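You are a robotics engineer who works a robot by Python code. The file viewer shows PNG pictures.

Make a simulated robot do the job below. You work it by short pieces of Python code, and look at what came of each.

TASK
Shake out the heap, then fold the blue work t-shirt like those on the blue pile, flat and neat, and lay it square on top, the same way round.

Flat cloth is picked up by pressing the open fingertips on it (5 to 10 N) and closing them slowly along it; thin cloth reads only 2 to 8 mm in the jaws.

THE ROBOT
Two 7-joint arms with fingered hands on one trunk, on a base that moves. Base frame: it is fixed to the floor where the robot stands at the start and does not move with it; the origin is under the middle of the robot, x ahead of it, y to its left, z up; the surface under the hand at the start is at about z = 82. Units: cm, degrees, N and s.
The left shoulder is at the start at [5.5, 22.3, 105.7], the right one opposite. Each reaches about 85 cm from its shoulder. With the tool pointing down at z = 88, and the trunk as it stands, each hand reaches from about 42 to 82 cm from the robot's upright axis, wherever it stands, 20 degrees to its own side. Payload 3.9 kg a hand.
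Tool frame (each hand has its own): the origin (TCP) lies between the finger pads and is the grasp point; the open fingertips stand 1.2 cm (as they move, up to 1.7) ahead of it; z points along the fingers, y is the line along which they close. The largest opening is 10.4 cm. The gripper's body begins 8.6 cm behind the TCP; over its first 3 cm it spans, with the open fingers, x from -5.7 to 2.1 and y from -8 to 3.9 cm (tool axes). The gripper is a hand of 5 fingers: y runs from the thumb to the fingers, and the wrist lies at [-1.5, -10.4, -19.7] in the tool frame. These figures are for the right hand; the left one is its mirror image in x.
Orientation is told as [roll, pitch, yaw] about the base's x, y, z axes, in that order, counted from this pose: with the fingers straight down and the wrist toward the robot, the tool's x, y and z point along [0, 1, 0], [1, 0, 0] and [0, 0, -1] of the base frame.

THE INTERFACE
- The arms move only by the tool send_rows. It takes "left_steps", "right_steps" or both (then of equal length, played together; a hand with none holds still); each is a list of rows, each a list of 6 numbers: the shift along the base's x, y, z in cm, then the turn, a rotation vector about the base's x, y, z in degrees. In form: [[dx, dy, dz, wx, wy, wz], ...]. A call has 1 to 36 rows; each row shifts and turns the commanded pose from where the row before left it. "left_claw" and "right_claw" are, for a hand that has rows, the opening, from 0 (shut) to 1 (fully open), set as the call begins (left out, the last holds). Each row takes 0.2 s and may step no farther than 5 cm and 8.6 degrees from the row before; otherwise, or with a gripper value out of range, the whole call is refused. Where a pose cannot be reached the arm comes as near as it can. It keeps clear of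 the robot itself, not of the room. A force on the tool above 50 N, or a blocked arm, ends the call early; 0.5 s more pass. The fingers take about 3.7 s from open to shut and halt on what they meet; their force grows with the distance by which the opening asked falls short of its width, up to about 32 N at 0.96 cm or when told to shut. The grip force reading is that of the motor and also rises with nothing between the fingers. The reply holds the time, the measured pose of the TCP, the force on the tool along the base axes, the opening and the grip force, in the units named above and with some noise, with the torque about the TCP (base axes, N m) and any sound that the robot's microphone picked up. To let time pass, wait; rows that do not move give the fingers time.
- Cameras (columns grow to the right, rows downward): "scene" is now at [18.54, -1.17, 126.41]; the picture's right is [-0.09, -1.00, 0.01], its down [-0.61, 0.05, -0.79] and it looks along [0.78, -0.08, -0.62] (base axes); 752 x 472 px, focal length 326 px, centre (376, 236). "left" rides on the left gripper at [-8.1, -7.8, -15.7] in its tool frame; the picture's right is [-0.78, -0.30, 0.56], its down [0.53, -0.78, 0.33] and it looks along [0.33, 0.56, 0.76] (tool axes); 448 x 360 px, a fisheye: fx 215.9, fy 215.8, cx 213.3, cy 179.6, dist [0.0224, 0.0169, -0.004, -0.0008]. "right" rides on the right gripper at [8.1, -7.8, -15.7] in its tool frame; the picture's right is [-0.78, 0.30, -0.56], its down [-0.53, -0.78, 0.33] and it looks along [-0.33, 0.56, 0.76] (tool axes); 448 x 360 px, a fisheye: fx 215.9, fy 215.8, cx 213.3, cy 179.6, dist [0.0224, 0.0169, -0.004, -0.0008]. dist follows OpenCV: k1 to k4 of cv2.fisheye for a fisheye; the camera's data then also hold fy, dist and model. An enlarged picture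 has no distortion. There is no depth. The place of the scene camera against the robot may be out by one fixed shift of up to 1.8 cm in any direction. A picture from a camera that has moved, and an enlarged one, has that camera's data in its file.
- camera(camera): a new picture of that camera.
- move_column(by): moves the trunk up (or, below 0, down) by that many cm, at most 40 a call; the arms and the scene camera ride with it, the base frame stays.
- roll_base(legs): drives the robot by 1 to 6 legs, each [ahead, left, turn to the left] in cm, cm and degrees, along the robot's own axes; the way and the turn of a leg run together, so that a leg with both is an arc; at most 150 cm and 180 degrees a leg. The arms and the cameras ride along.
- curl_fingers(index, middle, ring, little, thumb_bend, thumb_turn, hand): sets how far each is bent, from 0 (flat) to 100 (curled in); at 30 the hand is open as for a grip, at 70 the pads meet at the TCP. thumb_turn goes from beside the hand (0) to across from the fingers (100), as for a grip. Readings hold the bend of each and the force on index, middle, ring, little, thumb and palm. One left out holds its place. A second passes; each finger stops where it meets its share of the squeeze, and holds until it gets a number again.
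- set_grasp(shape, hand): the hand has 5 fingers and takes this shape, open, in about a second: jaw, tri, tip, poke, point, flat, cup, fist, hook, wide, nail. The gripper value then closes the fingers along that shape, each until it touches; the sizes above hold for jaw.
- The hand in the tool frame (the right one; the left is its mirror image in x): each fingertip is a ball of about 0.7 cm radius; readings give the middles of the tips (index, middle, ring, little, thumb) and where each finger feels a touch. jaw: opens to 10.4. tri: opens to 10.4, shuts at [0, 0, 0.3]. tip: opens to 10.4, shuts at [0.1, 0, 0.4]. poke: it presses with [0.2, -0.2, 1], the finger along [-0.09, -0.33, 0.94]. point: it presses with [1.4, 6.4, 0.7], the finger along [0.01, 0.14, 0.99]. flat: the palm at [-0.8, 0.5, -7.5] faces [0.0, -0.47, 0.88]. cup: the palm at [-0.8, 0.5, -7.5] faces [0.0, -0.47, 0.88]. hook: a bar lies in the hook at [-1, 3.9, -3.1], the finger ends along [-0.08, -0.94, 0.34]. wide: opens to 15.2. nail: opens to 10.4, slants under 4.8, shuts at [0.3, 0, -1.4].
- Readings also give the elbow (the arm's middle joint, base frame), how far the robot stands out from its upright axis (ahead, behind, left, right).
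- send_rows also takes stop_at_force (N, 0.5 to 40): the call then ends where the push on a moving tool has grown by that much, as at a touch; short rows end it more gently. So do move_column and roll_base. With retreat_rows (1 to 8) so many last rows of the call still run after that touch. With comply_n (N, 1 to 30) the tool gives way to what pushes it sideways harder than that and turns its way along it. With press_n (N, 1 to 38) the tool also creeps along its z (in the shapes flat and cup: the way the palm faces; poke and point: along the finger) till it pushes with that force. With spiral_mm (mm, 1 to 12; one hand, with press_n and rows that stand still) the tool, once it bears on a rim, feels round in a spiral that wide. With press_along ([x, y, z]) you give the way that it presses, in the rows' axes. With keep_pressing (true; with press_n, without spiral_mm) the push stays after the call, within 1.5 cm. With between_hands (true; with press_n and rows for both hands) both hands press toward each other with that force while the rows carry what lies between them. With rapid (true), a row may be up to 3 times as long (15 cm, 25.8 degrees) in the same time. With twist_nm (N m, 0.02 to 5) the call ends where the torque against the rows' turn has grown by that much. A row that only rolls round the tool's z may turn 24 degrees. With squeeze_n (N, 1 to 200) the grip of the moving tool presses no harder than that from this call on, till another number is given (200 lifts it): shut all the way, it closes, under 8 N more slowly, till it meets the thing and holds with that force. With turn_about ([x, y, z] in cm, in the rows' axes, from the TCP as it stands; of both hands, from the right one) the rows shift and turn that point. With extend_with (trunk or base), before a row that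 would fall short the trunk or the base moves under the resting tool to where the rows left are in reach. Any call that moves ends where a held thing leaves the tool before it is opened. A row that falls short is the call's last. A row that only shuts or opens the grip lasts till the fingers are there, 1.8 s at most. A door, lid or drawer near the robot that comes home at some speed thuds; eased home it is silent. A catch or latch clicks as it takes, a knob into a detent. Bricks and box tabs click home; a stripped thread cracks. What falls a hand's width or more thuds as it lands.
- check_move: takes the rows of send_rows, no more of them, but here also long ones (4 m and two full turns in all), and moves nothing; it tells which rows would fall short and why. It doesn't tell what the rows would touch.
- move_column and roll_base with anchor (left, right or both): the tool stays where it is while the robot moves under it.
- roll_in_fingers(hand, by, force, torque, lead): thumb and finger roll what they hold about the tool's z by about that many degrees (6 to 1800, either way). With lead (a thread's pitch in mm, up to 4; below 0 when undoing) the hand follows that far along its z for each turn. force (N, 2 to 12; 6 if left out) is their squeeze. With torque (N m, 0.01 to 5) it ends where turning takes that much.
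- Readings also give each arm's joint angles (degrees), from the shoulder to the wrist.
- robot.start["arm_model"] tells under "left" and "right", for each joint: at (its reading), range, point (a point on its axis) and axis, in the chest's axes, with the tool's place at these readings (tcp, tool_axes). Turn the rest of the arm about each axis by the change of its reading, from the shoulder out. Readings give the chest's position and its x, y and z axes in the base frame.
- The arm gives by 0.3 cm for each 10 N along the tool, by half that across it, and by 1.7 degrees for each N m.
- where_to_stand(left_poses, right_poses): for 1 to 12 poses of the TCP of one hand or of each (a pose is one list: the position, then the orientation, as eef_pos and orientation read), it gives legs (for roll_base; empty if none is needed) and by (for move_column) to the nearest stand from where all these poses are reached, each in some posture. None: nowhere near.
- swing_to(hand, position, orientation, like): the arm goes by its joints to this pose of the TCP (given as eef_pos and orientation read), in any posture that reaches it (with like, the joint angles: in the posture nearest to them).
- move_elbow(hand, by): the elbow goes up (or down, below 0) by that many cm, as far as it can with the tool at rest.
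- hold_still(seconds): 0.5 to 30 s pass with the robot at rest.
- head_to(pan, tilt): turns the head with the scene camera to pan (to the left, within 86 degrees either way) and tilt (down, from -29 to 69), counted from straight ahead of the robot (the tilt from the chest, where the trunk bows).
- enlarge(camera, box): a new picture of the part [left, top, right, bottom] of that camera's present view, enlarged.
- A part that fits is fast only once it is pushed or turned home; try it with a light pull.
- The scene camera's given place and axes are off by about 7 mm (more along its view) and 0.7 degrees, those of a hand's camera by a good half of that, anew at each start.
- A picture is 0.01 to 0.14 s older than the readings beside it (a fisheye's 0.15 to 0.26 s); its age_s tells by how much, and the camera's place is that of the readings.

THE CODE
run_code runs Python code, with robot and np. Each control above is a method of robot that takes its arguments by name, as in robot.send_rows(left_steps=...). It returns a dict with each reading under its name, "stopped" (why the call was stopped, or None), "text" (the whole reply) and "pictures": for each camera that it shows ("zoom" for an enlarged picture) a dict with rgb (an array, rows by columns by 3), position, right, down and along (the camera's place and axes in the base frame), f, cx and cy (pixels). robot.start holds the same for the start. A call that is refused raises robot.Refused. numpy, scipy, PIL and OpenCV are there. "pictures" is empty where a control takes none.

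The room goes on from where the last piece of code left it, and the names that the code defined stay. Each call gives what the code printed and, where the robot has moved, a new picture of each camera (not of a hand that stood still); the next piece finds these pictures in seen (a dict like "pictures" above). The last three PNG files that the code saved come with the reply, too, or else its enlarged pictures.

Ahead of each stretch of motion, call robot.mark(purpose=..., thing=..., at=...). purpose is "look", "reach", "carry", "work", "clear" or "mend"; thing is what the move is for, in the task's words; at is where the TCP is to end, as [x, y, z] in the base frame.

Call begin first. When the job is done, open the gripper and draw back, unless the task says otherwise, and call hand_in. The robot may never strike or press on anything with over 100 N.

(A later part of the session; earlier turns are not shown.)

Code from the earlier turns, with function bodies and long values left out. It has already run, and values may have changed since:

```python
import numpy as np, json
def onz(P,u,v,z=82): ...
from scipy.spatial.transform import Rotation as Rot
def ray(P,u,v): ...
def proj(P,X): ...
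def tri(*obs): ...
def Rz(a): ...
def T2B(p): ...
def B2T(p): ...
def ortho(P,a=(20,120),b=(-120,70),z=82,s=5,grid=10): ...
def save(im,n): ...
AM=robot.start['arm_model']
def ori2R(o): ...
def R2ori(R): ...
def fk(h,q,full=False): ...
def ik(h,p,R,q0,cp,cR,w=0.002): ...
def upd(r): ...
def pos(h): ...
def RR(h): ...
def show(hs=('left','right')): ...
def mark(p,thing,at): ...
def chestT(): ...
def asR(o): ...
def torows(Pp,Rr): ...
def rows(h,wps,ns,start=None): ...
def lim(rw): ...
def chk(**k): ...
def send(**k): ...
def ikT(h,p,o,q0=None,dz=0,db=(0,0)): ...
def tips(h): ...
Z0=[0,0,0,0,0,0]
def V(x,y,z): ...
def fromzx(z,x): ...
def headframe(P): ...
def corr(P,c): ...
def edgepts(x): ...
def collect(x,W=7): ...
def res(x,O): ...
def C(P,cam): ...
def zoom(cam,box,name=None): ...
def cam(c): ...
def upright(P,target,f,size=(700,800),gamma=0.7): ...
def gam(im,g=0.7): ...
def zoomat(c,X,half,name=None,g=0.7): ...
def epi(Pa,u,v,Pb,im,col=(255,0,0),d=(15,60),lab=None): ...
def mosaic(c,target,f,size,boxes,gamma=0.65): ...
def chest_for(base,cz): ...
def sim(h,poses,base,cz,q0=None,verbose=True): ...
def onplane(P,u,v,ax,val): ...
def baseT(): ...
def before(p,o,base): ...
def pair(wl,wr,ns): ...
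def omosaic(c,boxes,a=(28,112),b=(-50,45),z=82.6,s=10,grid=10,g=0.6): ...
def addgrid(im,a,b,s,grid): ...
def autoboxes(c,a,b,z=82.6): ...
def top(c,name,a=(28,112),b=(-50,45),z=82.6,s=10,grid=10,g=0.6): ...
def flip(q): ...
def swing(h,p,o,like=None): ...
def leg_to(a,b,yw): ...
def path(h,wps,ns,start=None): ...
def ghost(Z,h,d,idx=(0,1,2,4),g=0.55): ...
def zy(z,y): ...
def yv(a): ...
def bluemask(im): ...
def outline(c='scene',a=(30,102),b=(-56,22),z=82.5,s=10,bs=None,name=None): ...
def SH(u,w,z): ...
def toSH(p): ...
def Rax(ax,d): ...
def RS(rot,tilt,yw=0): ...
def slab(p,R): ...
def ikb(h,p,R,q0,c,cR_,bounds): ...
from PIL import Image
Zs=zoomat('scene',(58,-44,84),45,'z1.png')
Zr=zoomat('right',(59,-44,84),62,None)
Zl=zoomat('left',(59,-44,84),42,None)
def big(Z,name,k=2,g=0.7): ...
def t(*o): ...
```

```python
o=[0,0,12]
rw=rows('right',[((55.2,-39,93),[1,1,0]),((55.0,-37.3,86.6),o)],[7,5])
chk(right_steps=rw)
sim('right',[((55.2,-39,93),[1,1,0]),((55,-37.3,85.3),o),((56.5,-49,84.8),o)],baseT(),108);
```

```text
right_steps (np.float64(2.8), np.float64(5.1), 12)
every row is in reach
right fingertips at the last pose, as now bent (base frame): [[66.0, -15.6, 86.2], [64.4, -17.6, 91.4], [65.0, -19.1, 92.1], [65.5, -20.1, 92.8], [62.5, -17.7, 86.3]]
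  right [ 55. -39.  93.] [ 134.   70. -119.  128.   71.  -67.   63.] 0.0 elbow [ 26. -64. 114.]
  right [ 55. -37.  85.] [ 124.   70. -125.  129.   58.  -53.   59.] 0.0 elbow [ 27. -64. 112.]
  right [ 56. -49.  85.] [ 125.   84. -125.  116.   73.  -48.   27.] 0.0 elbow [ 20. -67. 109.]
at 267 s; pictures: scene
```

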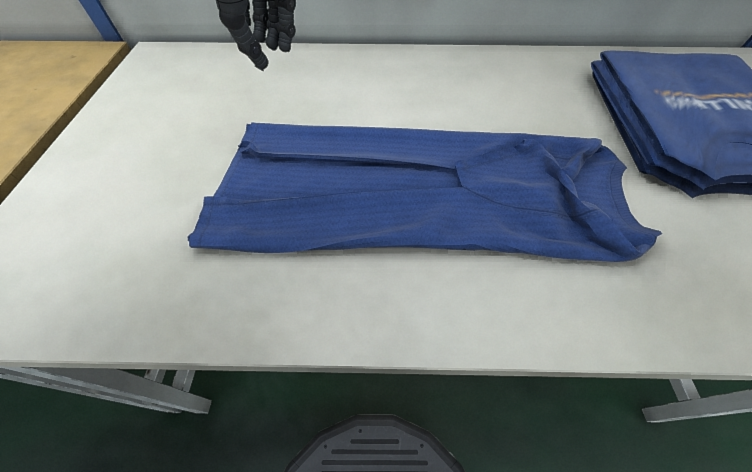

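```python
mark('reach','blue work t-shirt (sleeve edge)',(55.3,-36,85.8))
upd(robot.set_grasp(shape='jaw',hand='right'))
rw=rows('right',[((55.2,-38,93),[1,1,0]),((55.3,-36.0,85.8),o)],[7,5])
send(right_steps=rw,right_claw=0.5); show(('right',))
print(B2T(tips('right')).round(1) if False else np.array([B2T(x) for x in tips('right')]).round(1))
Zr=zoomat('right',(56,-42,84),80,None); big(Zr,'z2.png')
Zs=zoomat('scene',(58,-44,84),70,'z1.png')
```

```text
right T [ 55.3 -36.   85.8] ori [ 0. -0. 12.] gap 5.14 grip 0.1 F [-0.1, 0.6, -0.1] ff [0.0, 0.0, 0.0, 0.1, 0.0, 0.0] q [125, 66, -125, 127, 59, -53, 61]
base T [  9.3 -12.2] 0.4 chest [ 10.1 -12.1 107.8] bow 8.0 trunk [-19.6, 19.5] out [60.0, 42.0, 50.0, 59.0] t 271.7
[[ 58.5 -34.6  85.4]
 [ 58.8 -36.3  85.4]
 [ 59.2 -38.   85.8]
 [ 59.7 -39.3  87.1]
 [ 52.  -36.7  85.5]]
at 272 s; pictures: scene, right, z2.png, z1.png
```

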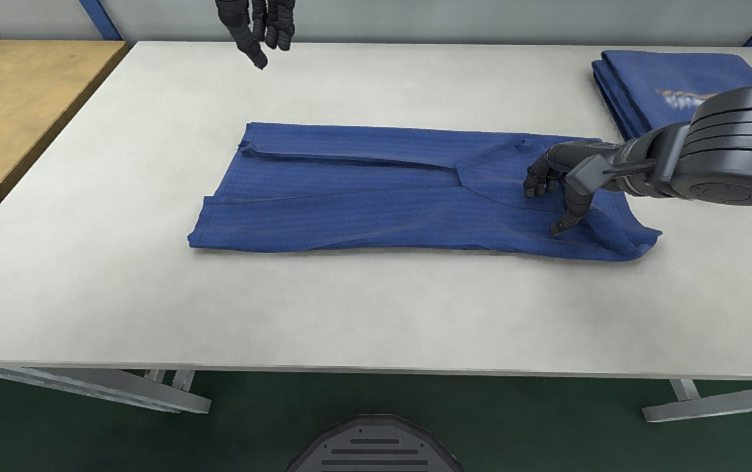

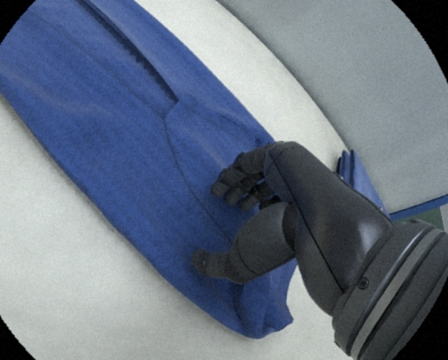

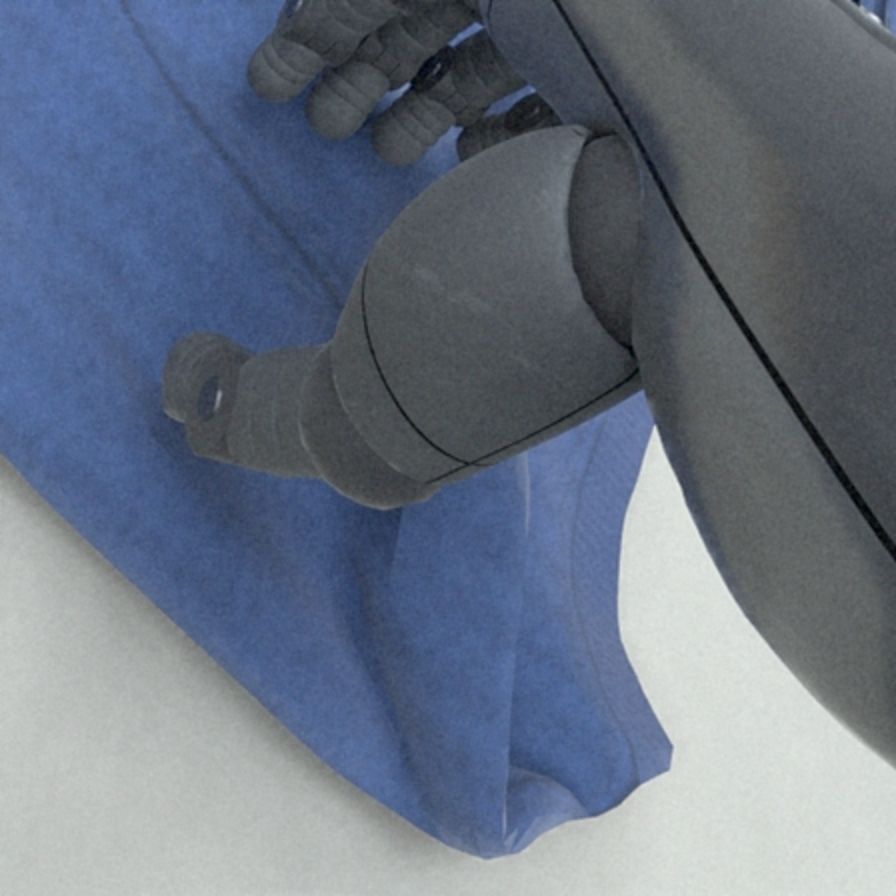

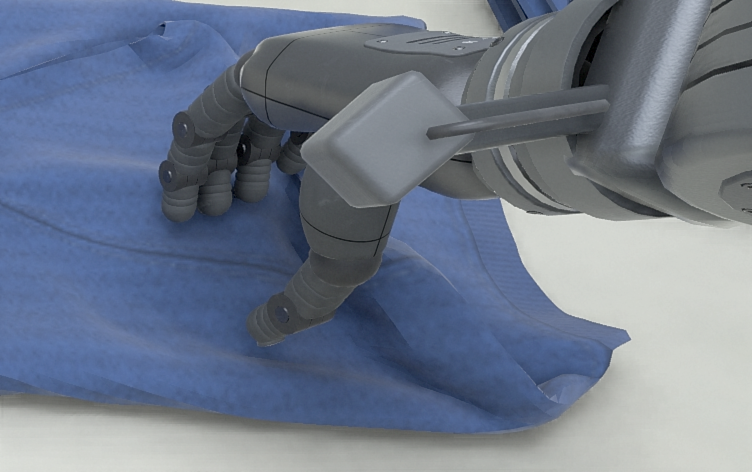

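```python
mark('work','blue work t-shirt (smooth sleeve edge)',(55.6,-46,84.6))
rw=rows('right',[((55.3,-40,84.9),o),((55.6,-46,84.6),o)],[4,5])
send(right_steps=rw); show(('right',))
Zr=zoomat('right',(56,-46,84),80,None); big(Zr,'z2.png')
Zs=zoomat('scene',(58,-44,84),70,'z1.png')
Zl=zoomat('left',(59,-46,84),42,None); big(Zl,'z3.png')
```

```text
right T [ 55.6 -46.   84.6] ori [ 0. -0. 12.] gap 5.14 grip 0.1 F [-0.3, 1.0, 0.0] ff [0.1, 0.1, 0.1, 0.1, 0.0, 0.0] q [122, 81, -122, 120, 69, -49, 35]
base T [  9.3 -12.2] 0.4 chest [ 10.1 -12.1 107.9] bow 7.9 trunk [-19.6, 19.5] out [60.0, 42.0, 50.0, 62.0] t 273.9
at 274 s; pictures: scene, right, z2.png, z1.png, z3.png
```

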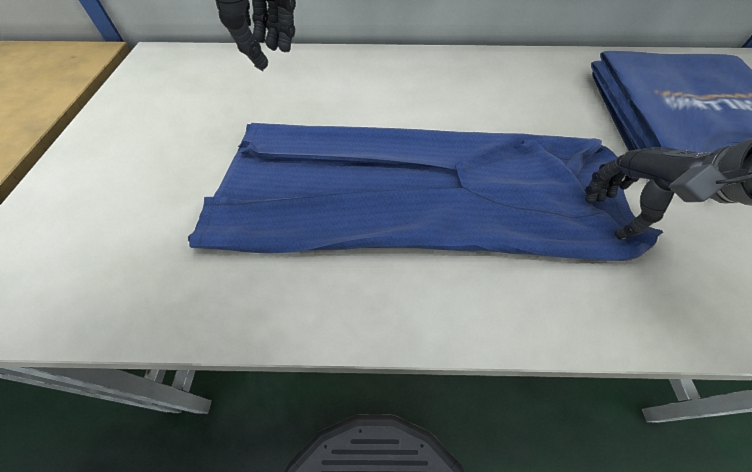

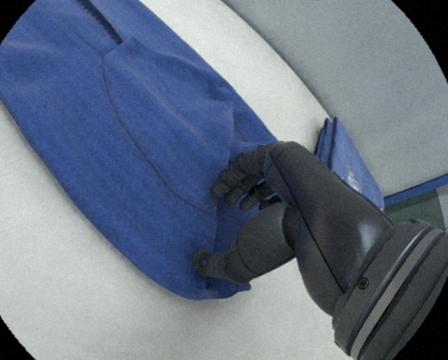

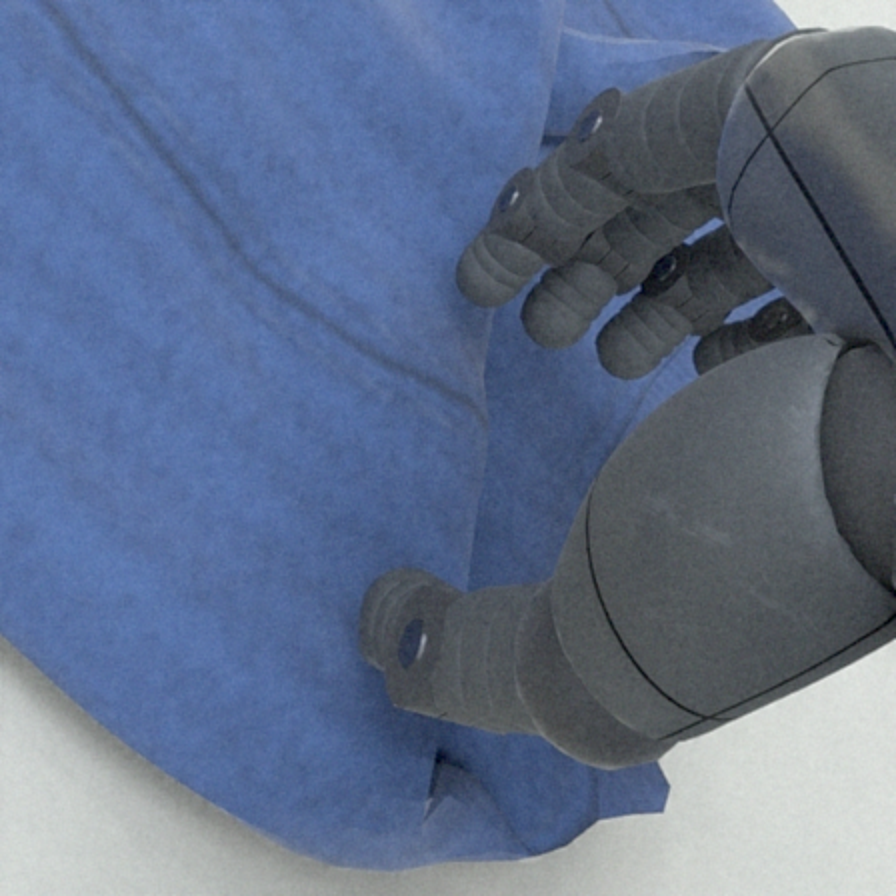

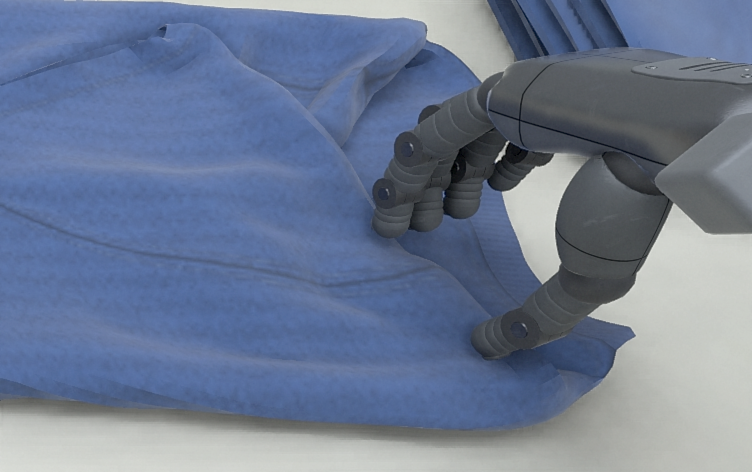

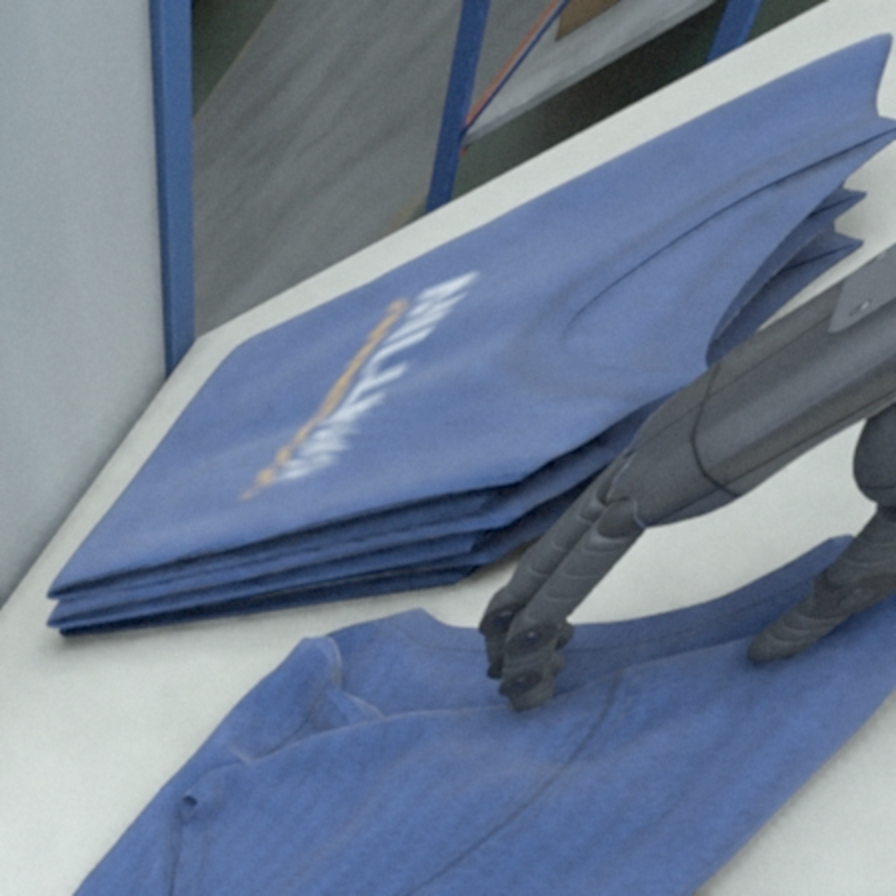

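```python
def marg(h,q):
    rg=np.array(AM[h]['range'],float); m=np.minimum(q-rg[:,0],rg[:,1]-q); m[3]=min(q[3]-15,rg[3,1]-q[3]+6); return m.min(),int(m.argmin())
qL0=np.array([106,42,-71,104,76,-79,38.]); qR0=np.array([125,66,-125,127,59,-53,61.])
def ev(base,cz,PL,PR,qL=qL0,qR=qR0):
    out=[]
    for h,Pp,q0 in (('left',PL,qL),('right',PR,qR)):
        r=sim(h,Pp,base,cz,q0,verbose=False)
        out.append([(round(e,1),)+tuple(np.round(marg(h,q)).astype(int).tolist()) for q,e in r])
    return out
PL=[((74.5,12.4,83.3),[0,-4,-80]),((74.5,7,104),[0,-15,-75])]
PR=[((51.5,14.6,83.3),[0,-4,-55]),((51.3,9,104),[0,-15,-55])]
for a in (5,9):
  for b in (22,27,31):
    for yw in (-30,-40,-50):
        print((a,b,yw),ev((a,b,yw),108,PL,PR))
```

```text
(5, 22, -30) [[(np.float64(0.0), 51, 3), (np.float64(0.0), 47, 5)], [(np.float64(0.0), 3, 1), (np.float64(0.0), 3, 5)]]
(5, 22, -40) [[(np.float64(0.0), 58, 5), (np.float64(0.0), 48, 5)], [(np.float64(3.5), 3, 1), (np.float64(0.9), 3, 1)]]
(5, 22, -50) [[(np.float64(0.0), 56, 4), (np.float64(0.0), 50, 5)], [(np.float64(7.2), 3, 1), (np.float64(4.3), 3, 1)]]
(5, 27, -30) [[(np.float64(0.0), 45, 3), (np.float64(0.0), 44, 3)], [(np.float64(0.0), 8, 1), (np.float64(0.0), 13, 5)]]
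(5, 27, -40) [[(np.float64(0.0), 58, 3), (np.float64(0.0), 49, 5)], [(np.float64(0.7), 3, 1), (np.float64(0.0), 3, 5)]]
(5, 27, -50) [[(np.float64(0.0), 61, 4), (np.float64(0.0), 51, 5)], [(np.float64(4.5), 3, 1), (np.float64(1.8), 3, 1)]]
(5, 31, -30) [[(np.float64(0.0), 38, 3), (np.float64(0.0), 36, 3)], [(np.float64(0.0), 14, 1), (np.float64(0.0), 15, 5)]]
(5, 31, -40) [[(np.float64(0.0), 53, 3), (np.float64(0.0), 50, 5)], [(np.float64(0.0), 4, 1), (np.float64(0.0), 13, 1)]]
(5, 31, -50) [[(np.float64(0.0), 63, 5), (np.float64(0.0), 51, 5)], [(np.float64(2.5), 3, 1), (np.float64(0.0), 3, 1)]]
(9, 22, -30) [[(np.float64(0.0), 57, 5), (np.float64(0.0), 49, 5)], [(np.float64(0.0), 3, 1), (np.float64(0.0), 6, 5)]]
(9, 22, -40) [[(np.float64(0.0), 62, 3), (np.float64(0.0), 51, 5)], [(np.float64(2.3), 3, 1), (np.float64(0.0), 3, 5)]]
(9, 22, -50) [[(np.float64(0.0), 54, 3), (np.float64(0.0), 54, 5)], [(np.float64(5.8), 3, 1), (np.float64(2.6), 3, 1)]]
(9, 27, -30) [[(np.float64(0.0), 57, 5), (np.float64(0.0), 51, 5)], [(np.float64(0.0), 10, 1), (np.float64(0.0), 10, 5)]]
(9, 27, -40) [[(np.float64(0.0), 62, 5), (np.float64(0.0), 52, 5)], [(np.float64(0.0), 3, 1), (np.float64(0.0), 6, 5)]]
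(9, 27, -50) [[(np.float64(0.0), 57, 3), (np.float64(0.0), 54, 5)], [(np.float64(2.9), 3, 1), (np.float64(0.1), 3, 1)]]
(9, 31, -30) [[(np.float64(0.0), 53, 3), (np.float64(0.0), 51, 3)], [(np.float64(0.0), 17, 1), (np.float64(0.0), 12, 5)]]
(9, 31, -40) [[(np.float64(0.0), 61, 5), (np.float64(0.0), 52, 5)], [(np.float64(0.0), 7, 1), (np.float64(0.0), 16, 5)]]
(9, 31, -50) [[(np.float64(0.0), 61, 3), (np.float64(0.0), 53, 5)], [(np.float64(0.8), 3, 1), (np.float64(0.0), 3, 5)]]
at 274 s; pictures: none, as the robot has not moved
```

```python
def ev(base,cz,PL,PR,qL=qL0,qR=qR0):
    out=''
    for h,Pp,q0 in (('left',PL,qL),('right',PR,qR)):
        r=sim(h,Pp,base,cz,q0,verbose=False)
        out+=' | '+h[0]+' '+' '.join('%s%d(j%d)'%('' if e<0.3 else 'X%.1f:'%e,marg(h,q)[0],marg(h,q)[1]+1) for q,e in r)
    return out
for a in (7,10):
  for b in (20,24,28):
    for yw in (-15,-20,-25):
        print((a,b,yw),ev((a,b,yw),108,PL,PR))
def tilt(o,rolla):
    return Rot.from_euler('x',rolla,degrees=True).as_matrix()@ori2R(o)
print(tilt([0,0,-80],20)[:,2])
PL2=[((74,-32,104),tilt([0,0,-70],10)),((73.5,-44,84),tilt([0,0,-75],22))]
PR2=[((50.5,-31,104),tilt([0,0,-50],10)),((50,-43.5,84),tilt([0,0,-55],22))]
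for a in (10,13):
  for b in (-10,-17,-24):
    for yw in (-20,-30,-40):
        print((a,b,yw),ev((a,b,yw),108,PL2,PR2))
```

```text
(7, 20, -15)  | l 37(j4) 37(j4) | r 12(j2) 5(j6)
(7, 20, -20)  | l 45(j4) 45(j4) | r 7(j2) 6(j6)
(7, 20, -25)  | l 52(j6) 47(j6) | r 3(j2) 7(j6)
(7, 24, -15)  | l 31(j4) 30(j4) | r 19(j2) 6(j6)
(7, 24, -20)  | l 40(j4) 39(j4) | r 14(j2) 7(j6)
(7, 24, -25)  | l 48(j4) 47(j4) | r 9(j2) 9(j6)
(7, 28, -15)  | l 22(j4) 19(j4) | r 20(j6) 7(j6)
(7, 28, -20)  | l 34(j4) 32(j4) | r 20(j6) 9(j6)
(7, 28, -25)  | l 43(j4) 41(j4) | r 16(j2) 10(j6)
(10, 20, -15)  | l 49(j4) 45(j2) | r 13(j2) 3(j6)
(10, 20, -20)  | l 53(j6) 48(j6) | r 8(j2) 4(j6)
(10, 20, -25)  | l 55(j6) 48(j6) | r 3(j2) 5(j6)
(10, 24, -15)  | l 43(j2) 39(j2) | r 18(j6) 5(j6)
(10, 24, -20)  | l 52(j4) 48(j2) | r 14(j2) 6(j6)
(10, 24, -25)  | l 55(j6) 50(j6) | r 10(j2) 7(j6)
(10, 28, -15)  | l 36(j2) 32(j2) | r 18(j6) 6(j6)
(10, 28, -20)  | l 46(j2) 41(j2) | r 19(j6) 7(j6)
(10, 28, -25)  | l 53(j4) 50(j2) | r 17(j2) 8(j6)
[ 0.    0.34 -0.94]
(10, -10, -20)  | l 8(j4) X5.3:-3(j4) | r 26(j1) 22(j3)
(10, -10, -30)  | l 29(j6) X2.6:-7(j4) | r 30(j1) 27(j3)
(10, -10, -40)  | l 27(j6) 1(j4) | r 26(j2) 31(j3)
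(10, -17, -20)  | l 29(j6) X2.0:-7(j4) | r 25(j1) 23(j3)
(10, -17, -30)  | l 27(j6) 13(j4) | r 26(j2) 28(j3)
(10, -17, -40)  | l 25(j6) 38(j6) | r 17(j2) 32(j3)
(10, -24, -20)  | l 27(j6) 17(j4) | r 25(j2) 25(j3)
(10, -24, -30)  | l 25(j6) 37(j6) | r 16(j2) 29(j3)
(10, -24, -40)  | l 24(j6) 37(j6) | r 7(j2) 25(j2)
(13, -10, -20)  | l 26(j2) X4.0:0(j4) | r 23(j1) 19(j3)
(13, -10, -30)  | l 29(j6) X1.2:-7(j4) | r 27(j1) 25(j3)
(13, -10, -40)  | l 27(j6) 22(j4) | r 29(j2) 30(j3)
(13, -17, -20)  | l 29(j6) X0.5:-7(j4) | r 22(j1) 21(j3)
(13, -17, -30)  | l 27(j6) 29(j4) | r 25(j1) 26(j3)
(13, -17, -40)  | l 25(j6) 37(j6) | r 20(j2) 30(j3)
(13, -24, -20)  | l 27(j6) 27(j2) | r 22(j1) 24(j3)
(13, -24, -30)  | l 25(j6) 37(j6) | r 18(j2) 28(j3)
(13, -24, -40)  | l 23(j6) 36(j6) | r 10(j2) 27(j2)
at 274 s; pictures: none, as the robot has not moved
```

```python
A=(9,26,-22)
pl,Rl=before((74.5,12.4,95),[0,-4,-80],A); pr,Rr=before((51.5,14.6,95),[0,-4,-55],A)
print(pl.round(1),R2ori(Rl),pr.round(1),R2ori(Rr))
r1=rows('right',[((55.6,-49,84.7),o),((55.5,-50.5,88.5),o)],[3,3])
chk(right_steps=r1)
mark('work','blue work t-shirt (smooth sleeve edge)',(55.5,-50.5,88.5))
send(right_steps=r1)
L,R_=pair([((66,0,101),ori2R([0,-5,-36])),(pl,Rl)],[((55,-39,96),[0,-1,0]),(pr,Rr)],[5,11])
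chk(left_steps=L,right_steps=R_)
Zs=zoomat('scene',(58,-44,84),70,'z1.png')
```

```text
[75.1  0.2 95. ] [  0.   -4.  -57.6] [53.  -6.5 95. ] [ -0.   -4.  -32.6]
right_steps (np.float64(1.8), np.float64(0.1), 6)
every row is in reach
right fingertips at the last pose, as now bent (base frame): [[71.7, -26.7, 88.0], [72.6, -28.2, 88.0], [73.5, -29.5, 88.4], [74.5, -30.6, 89.6], [66.3, -30.7, 88.2]]
left_steps (np.float64(1.2), np.float64(2.2), 16)
right_steps (np.float64(3.5), np.float64(3.0), 16)
every row is in reach
left fingertips at the last pose, as now bent (base frame): [[71.7, 23.8, 94.7], [72.7, 25.2, 94.7], [73.8, 26.5, 95.1], [74.8, 27.6, 96.3], [69.3, 26.5, 94.5]]
right fingertips at the last pose, as now bent (base frame): [[55.4, 11.5, 94.9], [55.0, 9.8, 94.9], [54.7, 8.2, 95.3], [54.5, 6.8, 96.5], [48.8, 12.4, 94.5]]
at 276 s; pictures: scene, right, z1.png
```

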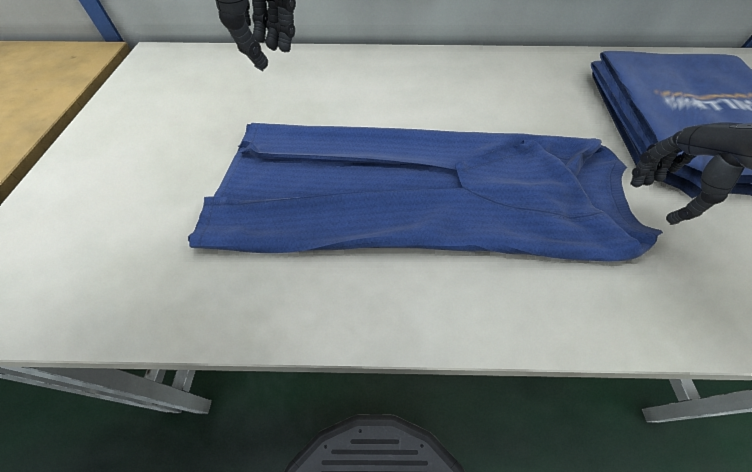

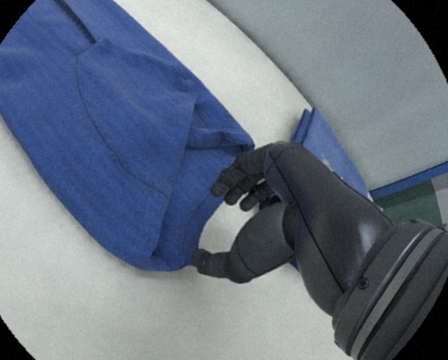

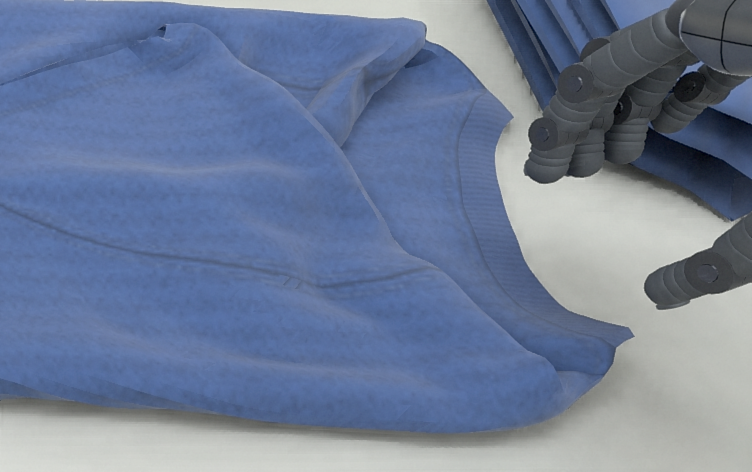

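```python
mark('reach','blue work t-shirt (hem corners)',(51.5,14.6,95))
send(left_steps=L,right_steps=R_,left_claw=0.3,right_claw=0.3)
top('scene','top1.png',a=(35,95),b=(-65,25),z=82.6,s=12)
upd(robot.roll_base(legs=[leg_to(*A)])); show()
top('scene','top2.png',a=(35,95),b=(-30,30),z=82.6,s=12)
```

```text
left T [74.6 13.8 94.9] ori [ -0.  -4. -79.] gap 2.92 grip 0.1 F [0.4, -0.1, 0.1] ff [0.0, 0.1, 0.1, 0.0, 0.1, 0.0] q [94, 28, -68, 60, 96, -69, -28]
right T [51.6 15.7 95. ] ori [ -0.  -4. -54.] gap 3.29 grip 0.0 F [0.1, 0.7, 0.1] ff [0.2, 0.0, 0.1, 0.0, 0.1, 0.1] q [126, -3, -103, 100, 84, -100, 130]
base T [ 8.4 26.8] -21.5 chest [  9.8  26.5 107.9] bow 8.0 trunk [-19.6, 19.6] out [73.0, 42.0, 44.0, 28.0] t 283.2
at 283 s; pictures: scene, right, left, top1.png, top2.png
```

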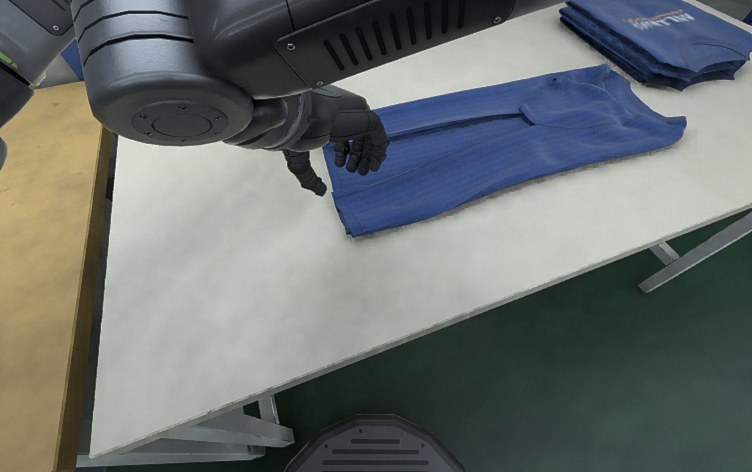

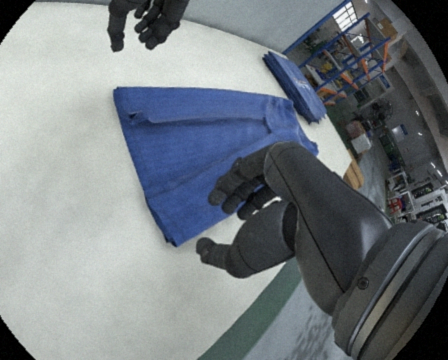

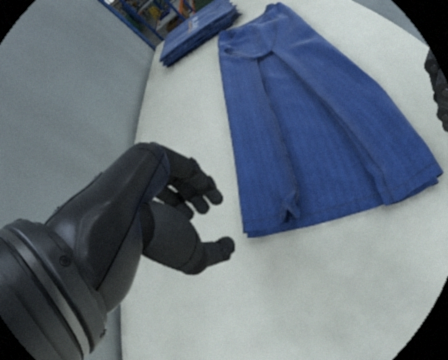

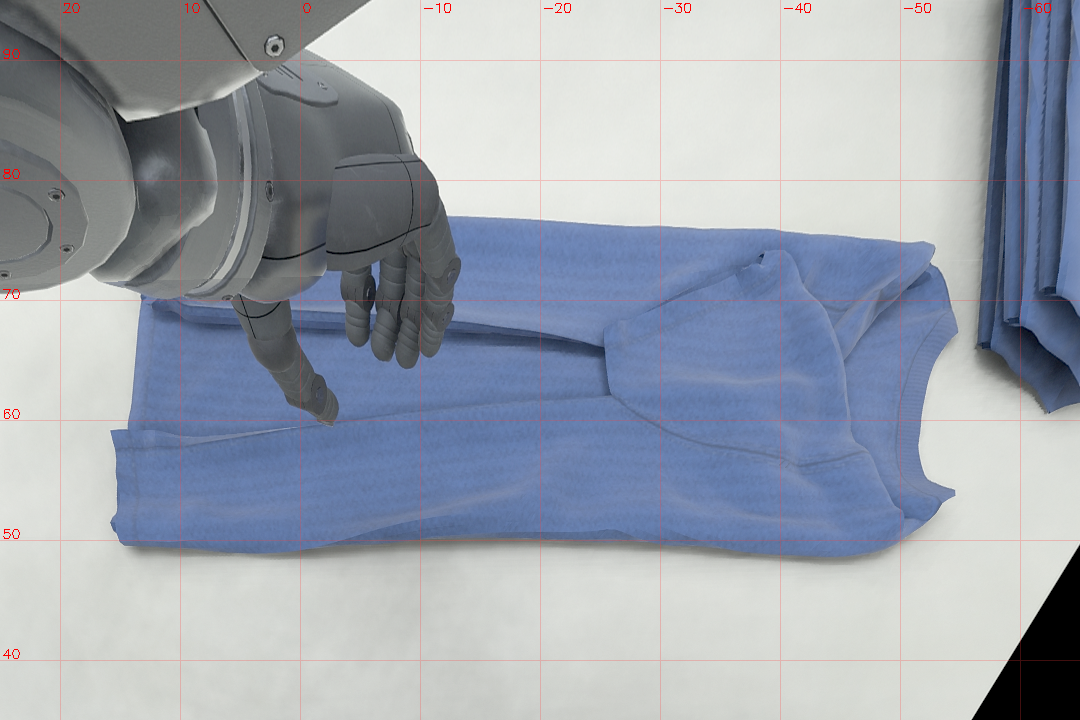

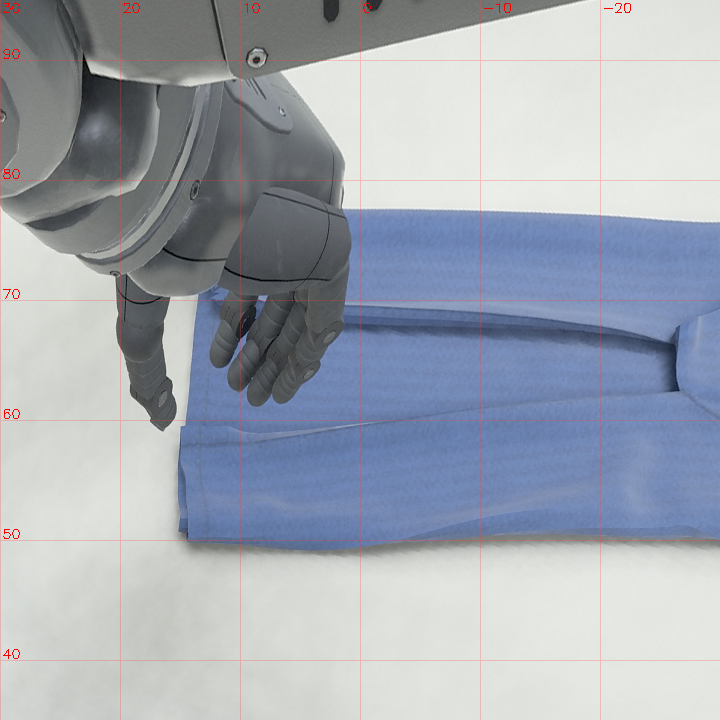

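```python
Zr=zoomat('right',(52,14.5,82.6),45,None); big(Zr,'z2.png')
Zl=zoomat('left',(74,12.5,82.6),45,None); big(Zl,'z3.png')
ia=top('right',None,a=(44,82),b=(0,24),z=82.5,s=20,grid=5); ib=top('left',None,a=(44,82),b=(0,24),z=82.5,s=20,grid=5)
save(np.hstack([np.array(ia),np.array(ib)]),'top1.png')
```

```text
at 283 s; pictures: z2.png, z3.png, top1.png
```

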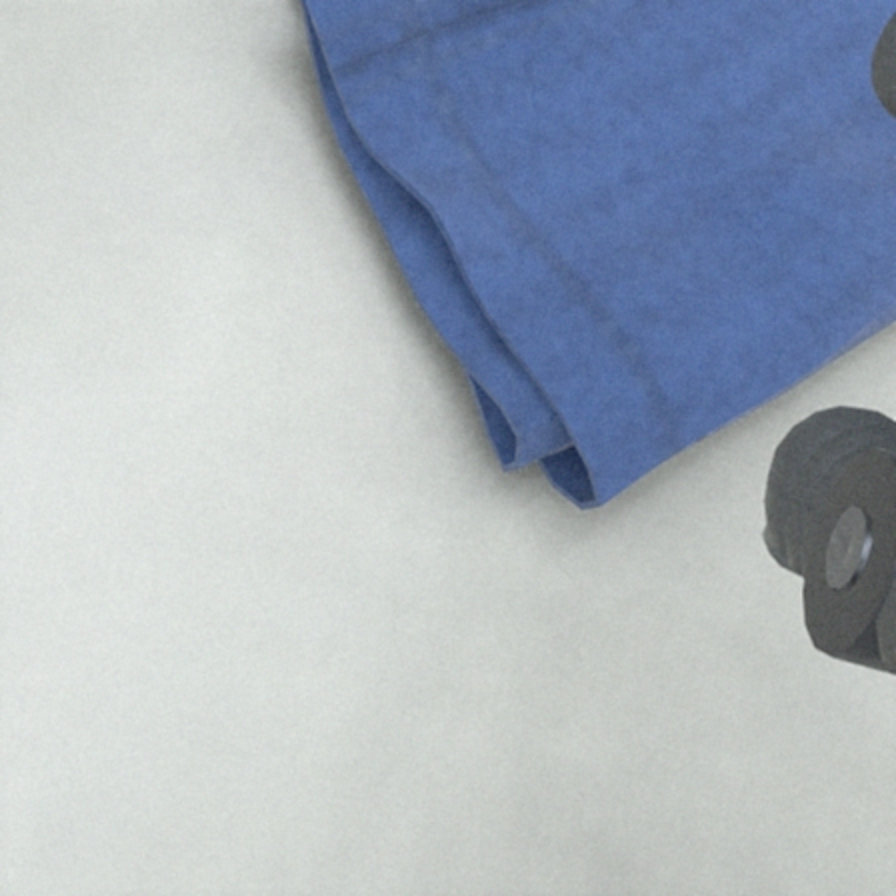

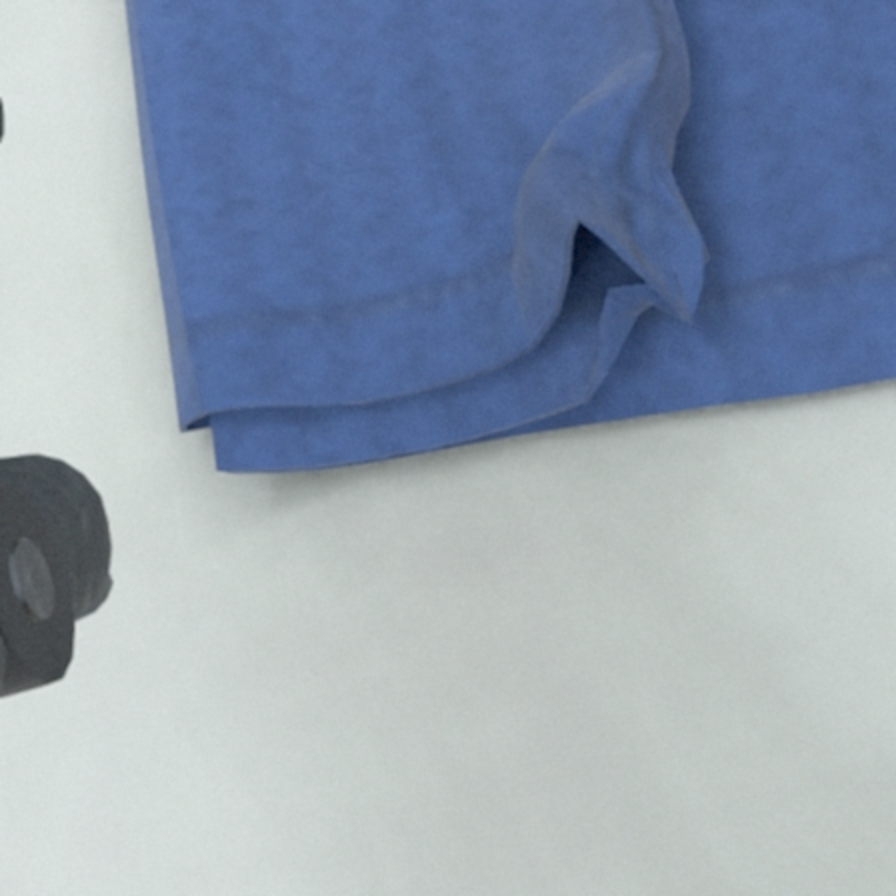

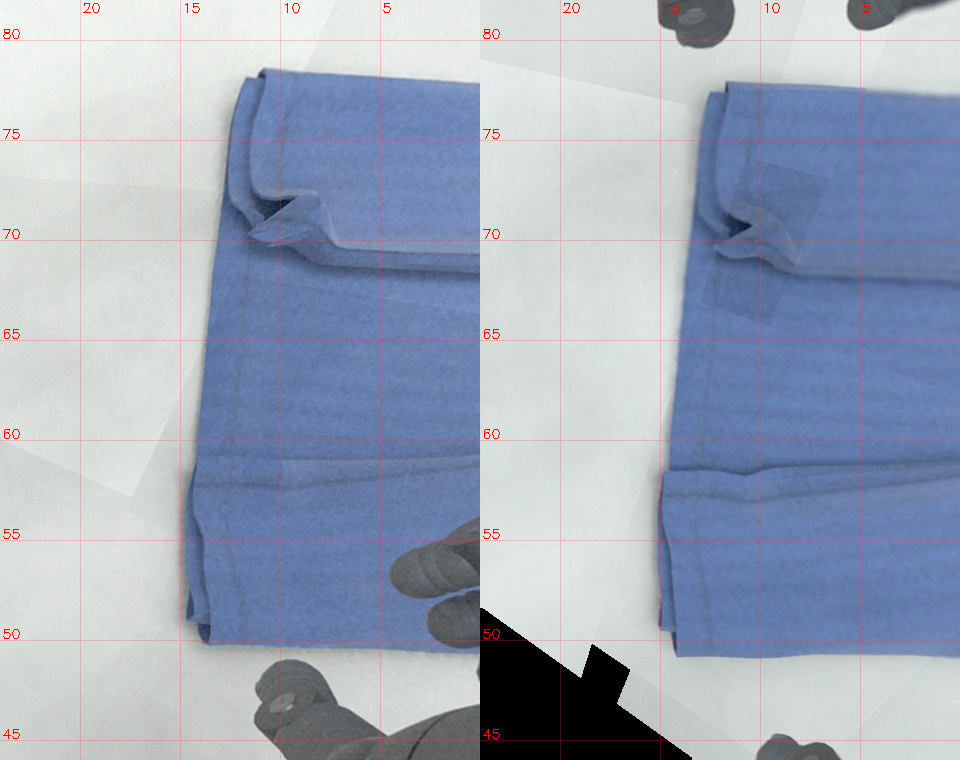

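```python
oL=[0,-4,-82]; oR=[0,-4,-61]
gL=np.array([74.2,11.9,83.7]); gR=np.array([52.6,14.1,83.7])
L,R_=pair([(gL+[0,0.2,4],oL),(gL,oL)],[(gR+[0,0.2,4],oR),(gR,oR)],[5,4])
chk(left_steps=L,right_steps=R_)
mark('reach','blue work t-shirt (hem corners)',gR)
send(left_steps=L,right_steps=R_); show()
for h in ('left','right'): print(h,np.array([B2T(x) for x in tips(h)]).round(1).tolist())
Zr=zoomat('right',gR,55,None); big(Zr,'z2.png')
Zl=zoomat('left',gL,55,None); big(Zl,'z3.png')
```

```text
left_steps (np.float64(1.7), np.float64(0.6), 9)
right_steps (np.float64(1.7), np.float64(1.4), 9)
every row is in reach
left fingertips at the last pose, as now bent (base frame): [[66.4, 33.7, 83.5], [67.8, 34.6, 83.5], [69.4, 35.3, 83.9], [70.8, 35.9, 85.1], [64.8, 38.0, 83.2]]
right fingertips at the last pose, as now bent (base frame): [[46.8, 29.9, 83.4], [45.8, 28.6, 83.5], [44.6, 27.3, 83.8], [43.9, 26.1, 85.1], [43.1, 32.4, 83.2]]
left T [74.1 11.9 83.7] ori [ -0.  -4. -82.] gap 2.92 grip 0.1 F [0.3, 0.0, 0.2] ff [0.1, 0.1, 0.1, 0.1, 0.0, 0.0] q [84, 25, -69, 58, 94, -60, -36]
right T [52.6 14.1 83.7] ori [ -0.  -4. -61.] gap 3.29 grip 0.1 F [0.1, 0.9, 0.3] ff [0.0, 0.0, 0.0, 0.1, 0.1, 0.0] q [100, -2, -100, 97, 63, -110, 136]
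base T [ 8.4 26.8] -21.5 chest [  9.8  26.5 108. ] bow 8.0 trunk [-19.6, 19.6] out [73.0, 42.0, 42.0, 28.0] t 286.0
left [[73.8, 9.5, 83.5], [75.5, 9.9, 83.4], [77.1, 10.0, 83.9], [78.7, 10.1, 85.1], [73.7, 14.1, 83.3]]
right [[54.2, 12.4, 83.5], [52.8, 11.5, 83.5], [51.2, 10.8, 83.9], [50.1, 9.9, 85.1], [51.4, 16.2, 83.2]]
at 286 s; pictures: scene, right, left, z2.png, z3.png
```

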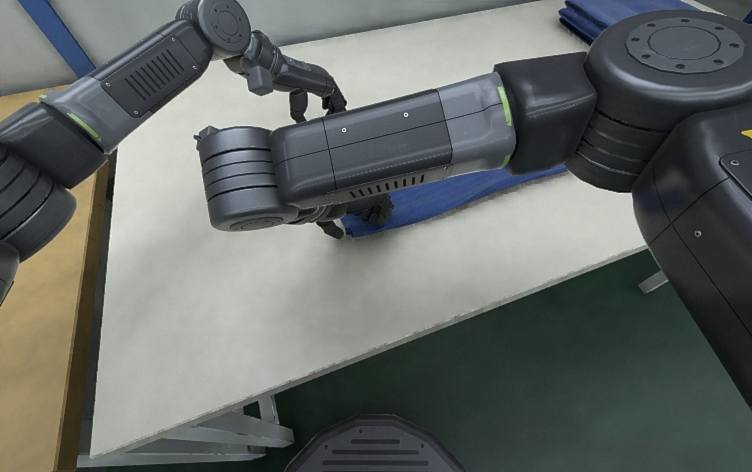

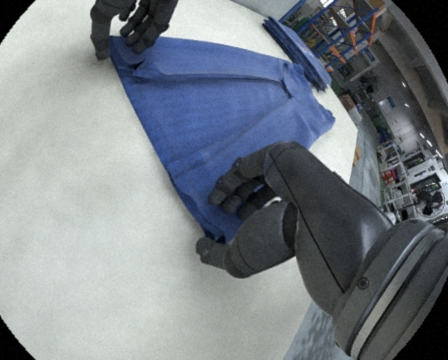

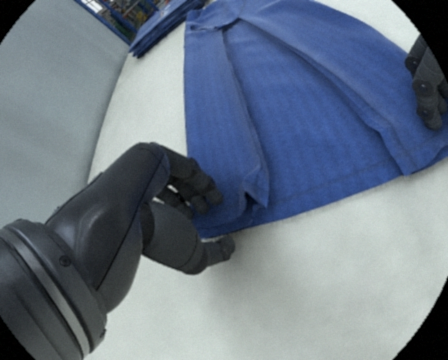

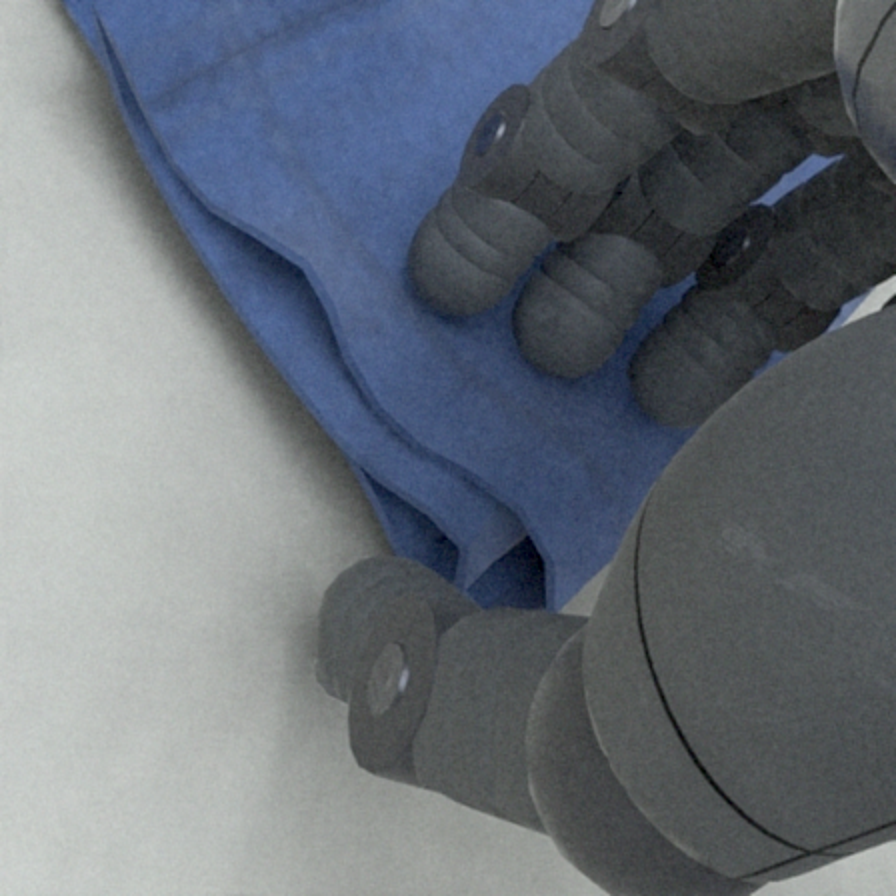

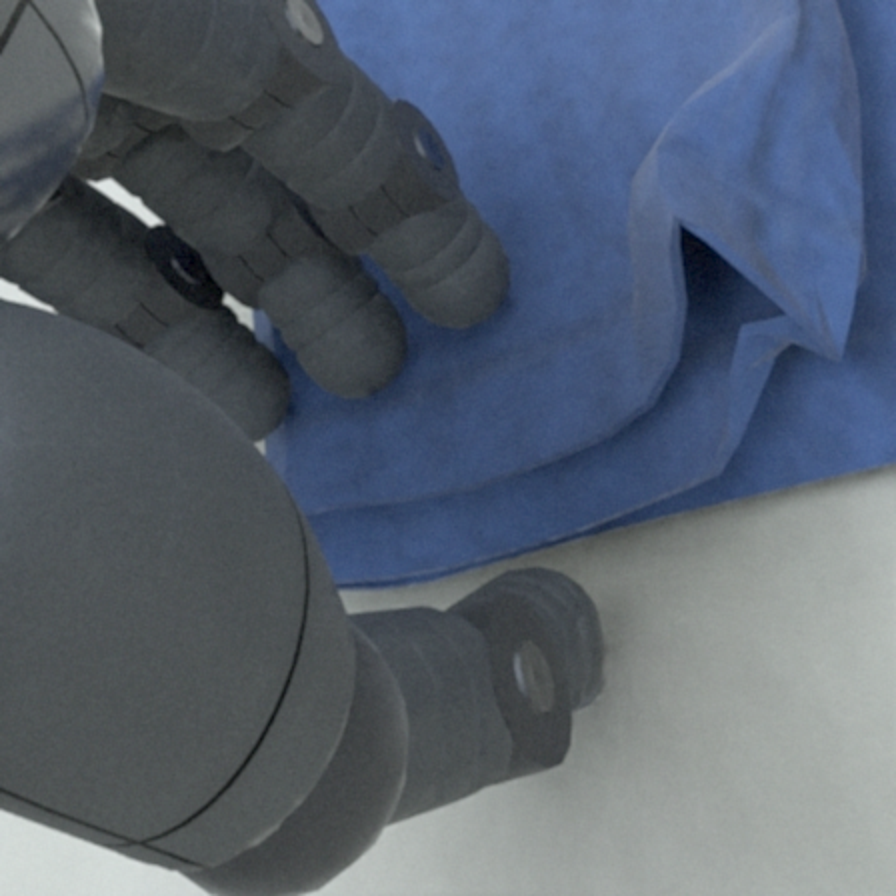

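```python
mark('work','blue work t-shirt (pinch hem corners)',gR-[0,0,0.4])
print(Z0)
send(left_steps=[[0]*6]*5,right_steps=[[0]*6]*5,press_n=5); show()
send(left_steps=[[0]*6]*7,right_steps=[[0]*6]*7,left_claw=0,right_claw=0,press_n=5); show()
Zr=zoomat('right',gR,55,None); big(Zr,'z2.png')
Zl=zoomat('left',gL,55,None); big(Zl,'z3.png')
```

```text
[0, 0, 0, 0, 0, 0]
left T [74.1 11.8 83.4] ori [  0.  -4. -82.] gap 3.18 grip 0.1 F [0.6, 0.7, 5.5] ff [0.0, 0.1, 0.0, 0.0, 2.9, 0.0] q [83, 24, -69, 57, 94, -60, -36]
right T [52.6 14.1 83.4] ori [  0.  -4. -61.] gap 2.85 grip 0.1 F [-0.2, 0.7, 7.1] ff [0.0, 0.0, 0.0, 0.1, 3.6, 0.0] q [100, -2, -101, 96, 62, -110, 136]
base T [ 8.4 26.8] -21.5 chest [  9.7  26.6 108. ] bow 7.9 trunk [-19.6, 19.6] out [73.0, 42.0, 42.0, 28.0] t 287.5
left T [74.1 11.8 83.6] ori [  0.  -4. -82.] gap 0.0 grip 14.8 F [0.5, -0.1, 5.2] ff [0.0, 0.0, 0.0, 0.1, 0.0, 0.1] q [84, 24, -69, 57, 94, -60, -36]
right T [52.7 14.1 83.5] ori [  0.  -4. -61.] gap 0.0 grip 15.0 F [0.7, 0.8, 4.5] ff [0.0, 0.0, 0.0, 0.0, 0.0, 0.1] q [100, -2, -101, 96, 62, -110, 135]
base T [ 8.4 26.8] -21.5 chest [  9.7  26.5 108. ] bow 7.9 trunk [-19.6, 19.6] out [73.0, 42.0, 42.0, 28.0] t 290.8
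at 291 s; pictures: scene, right, left, z2.png, z3.png
```

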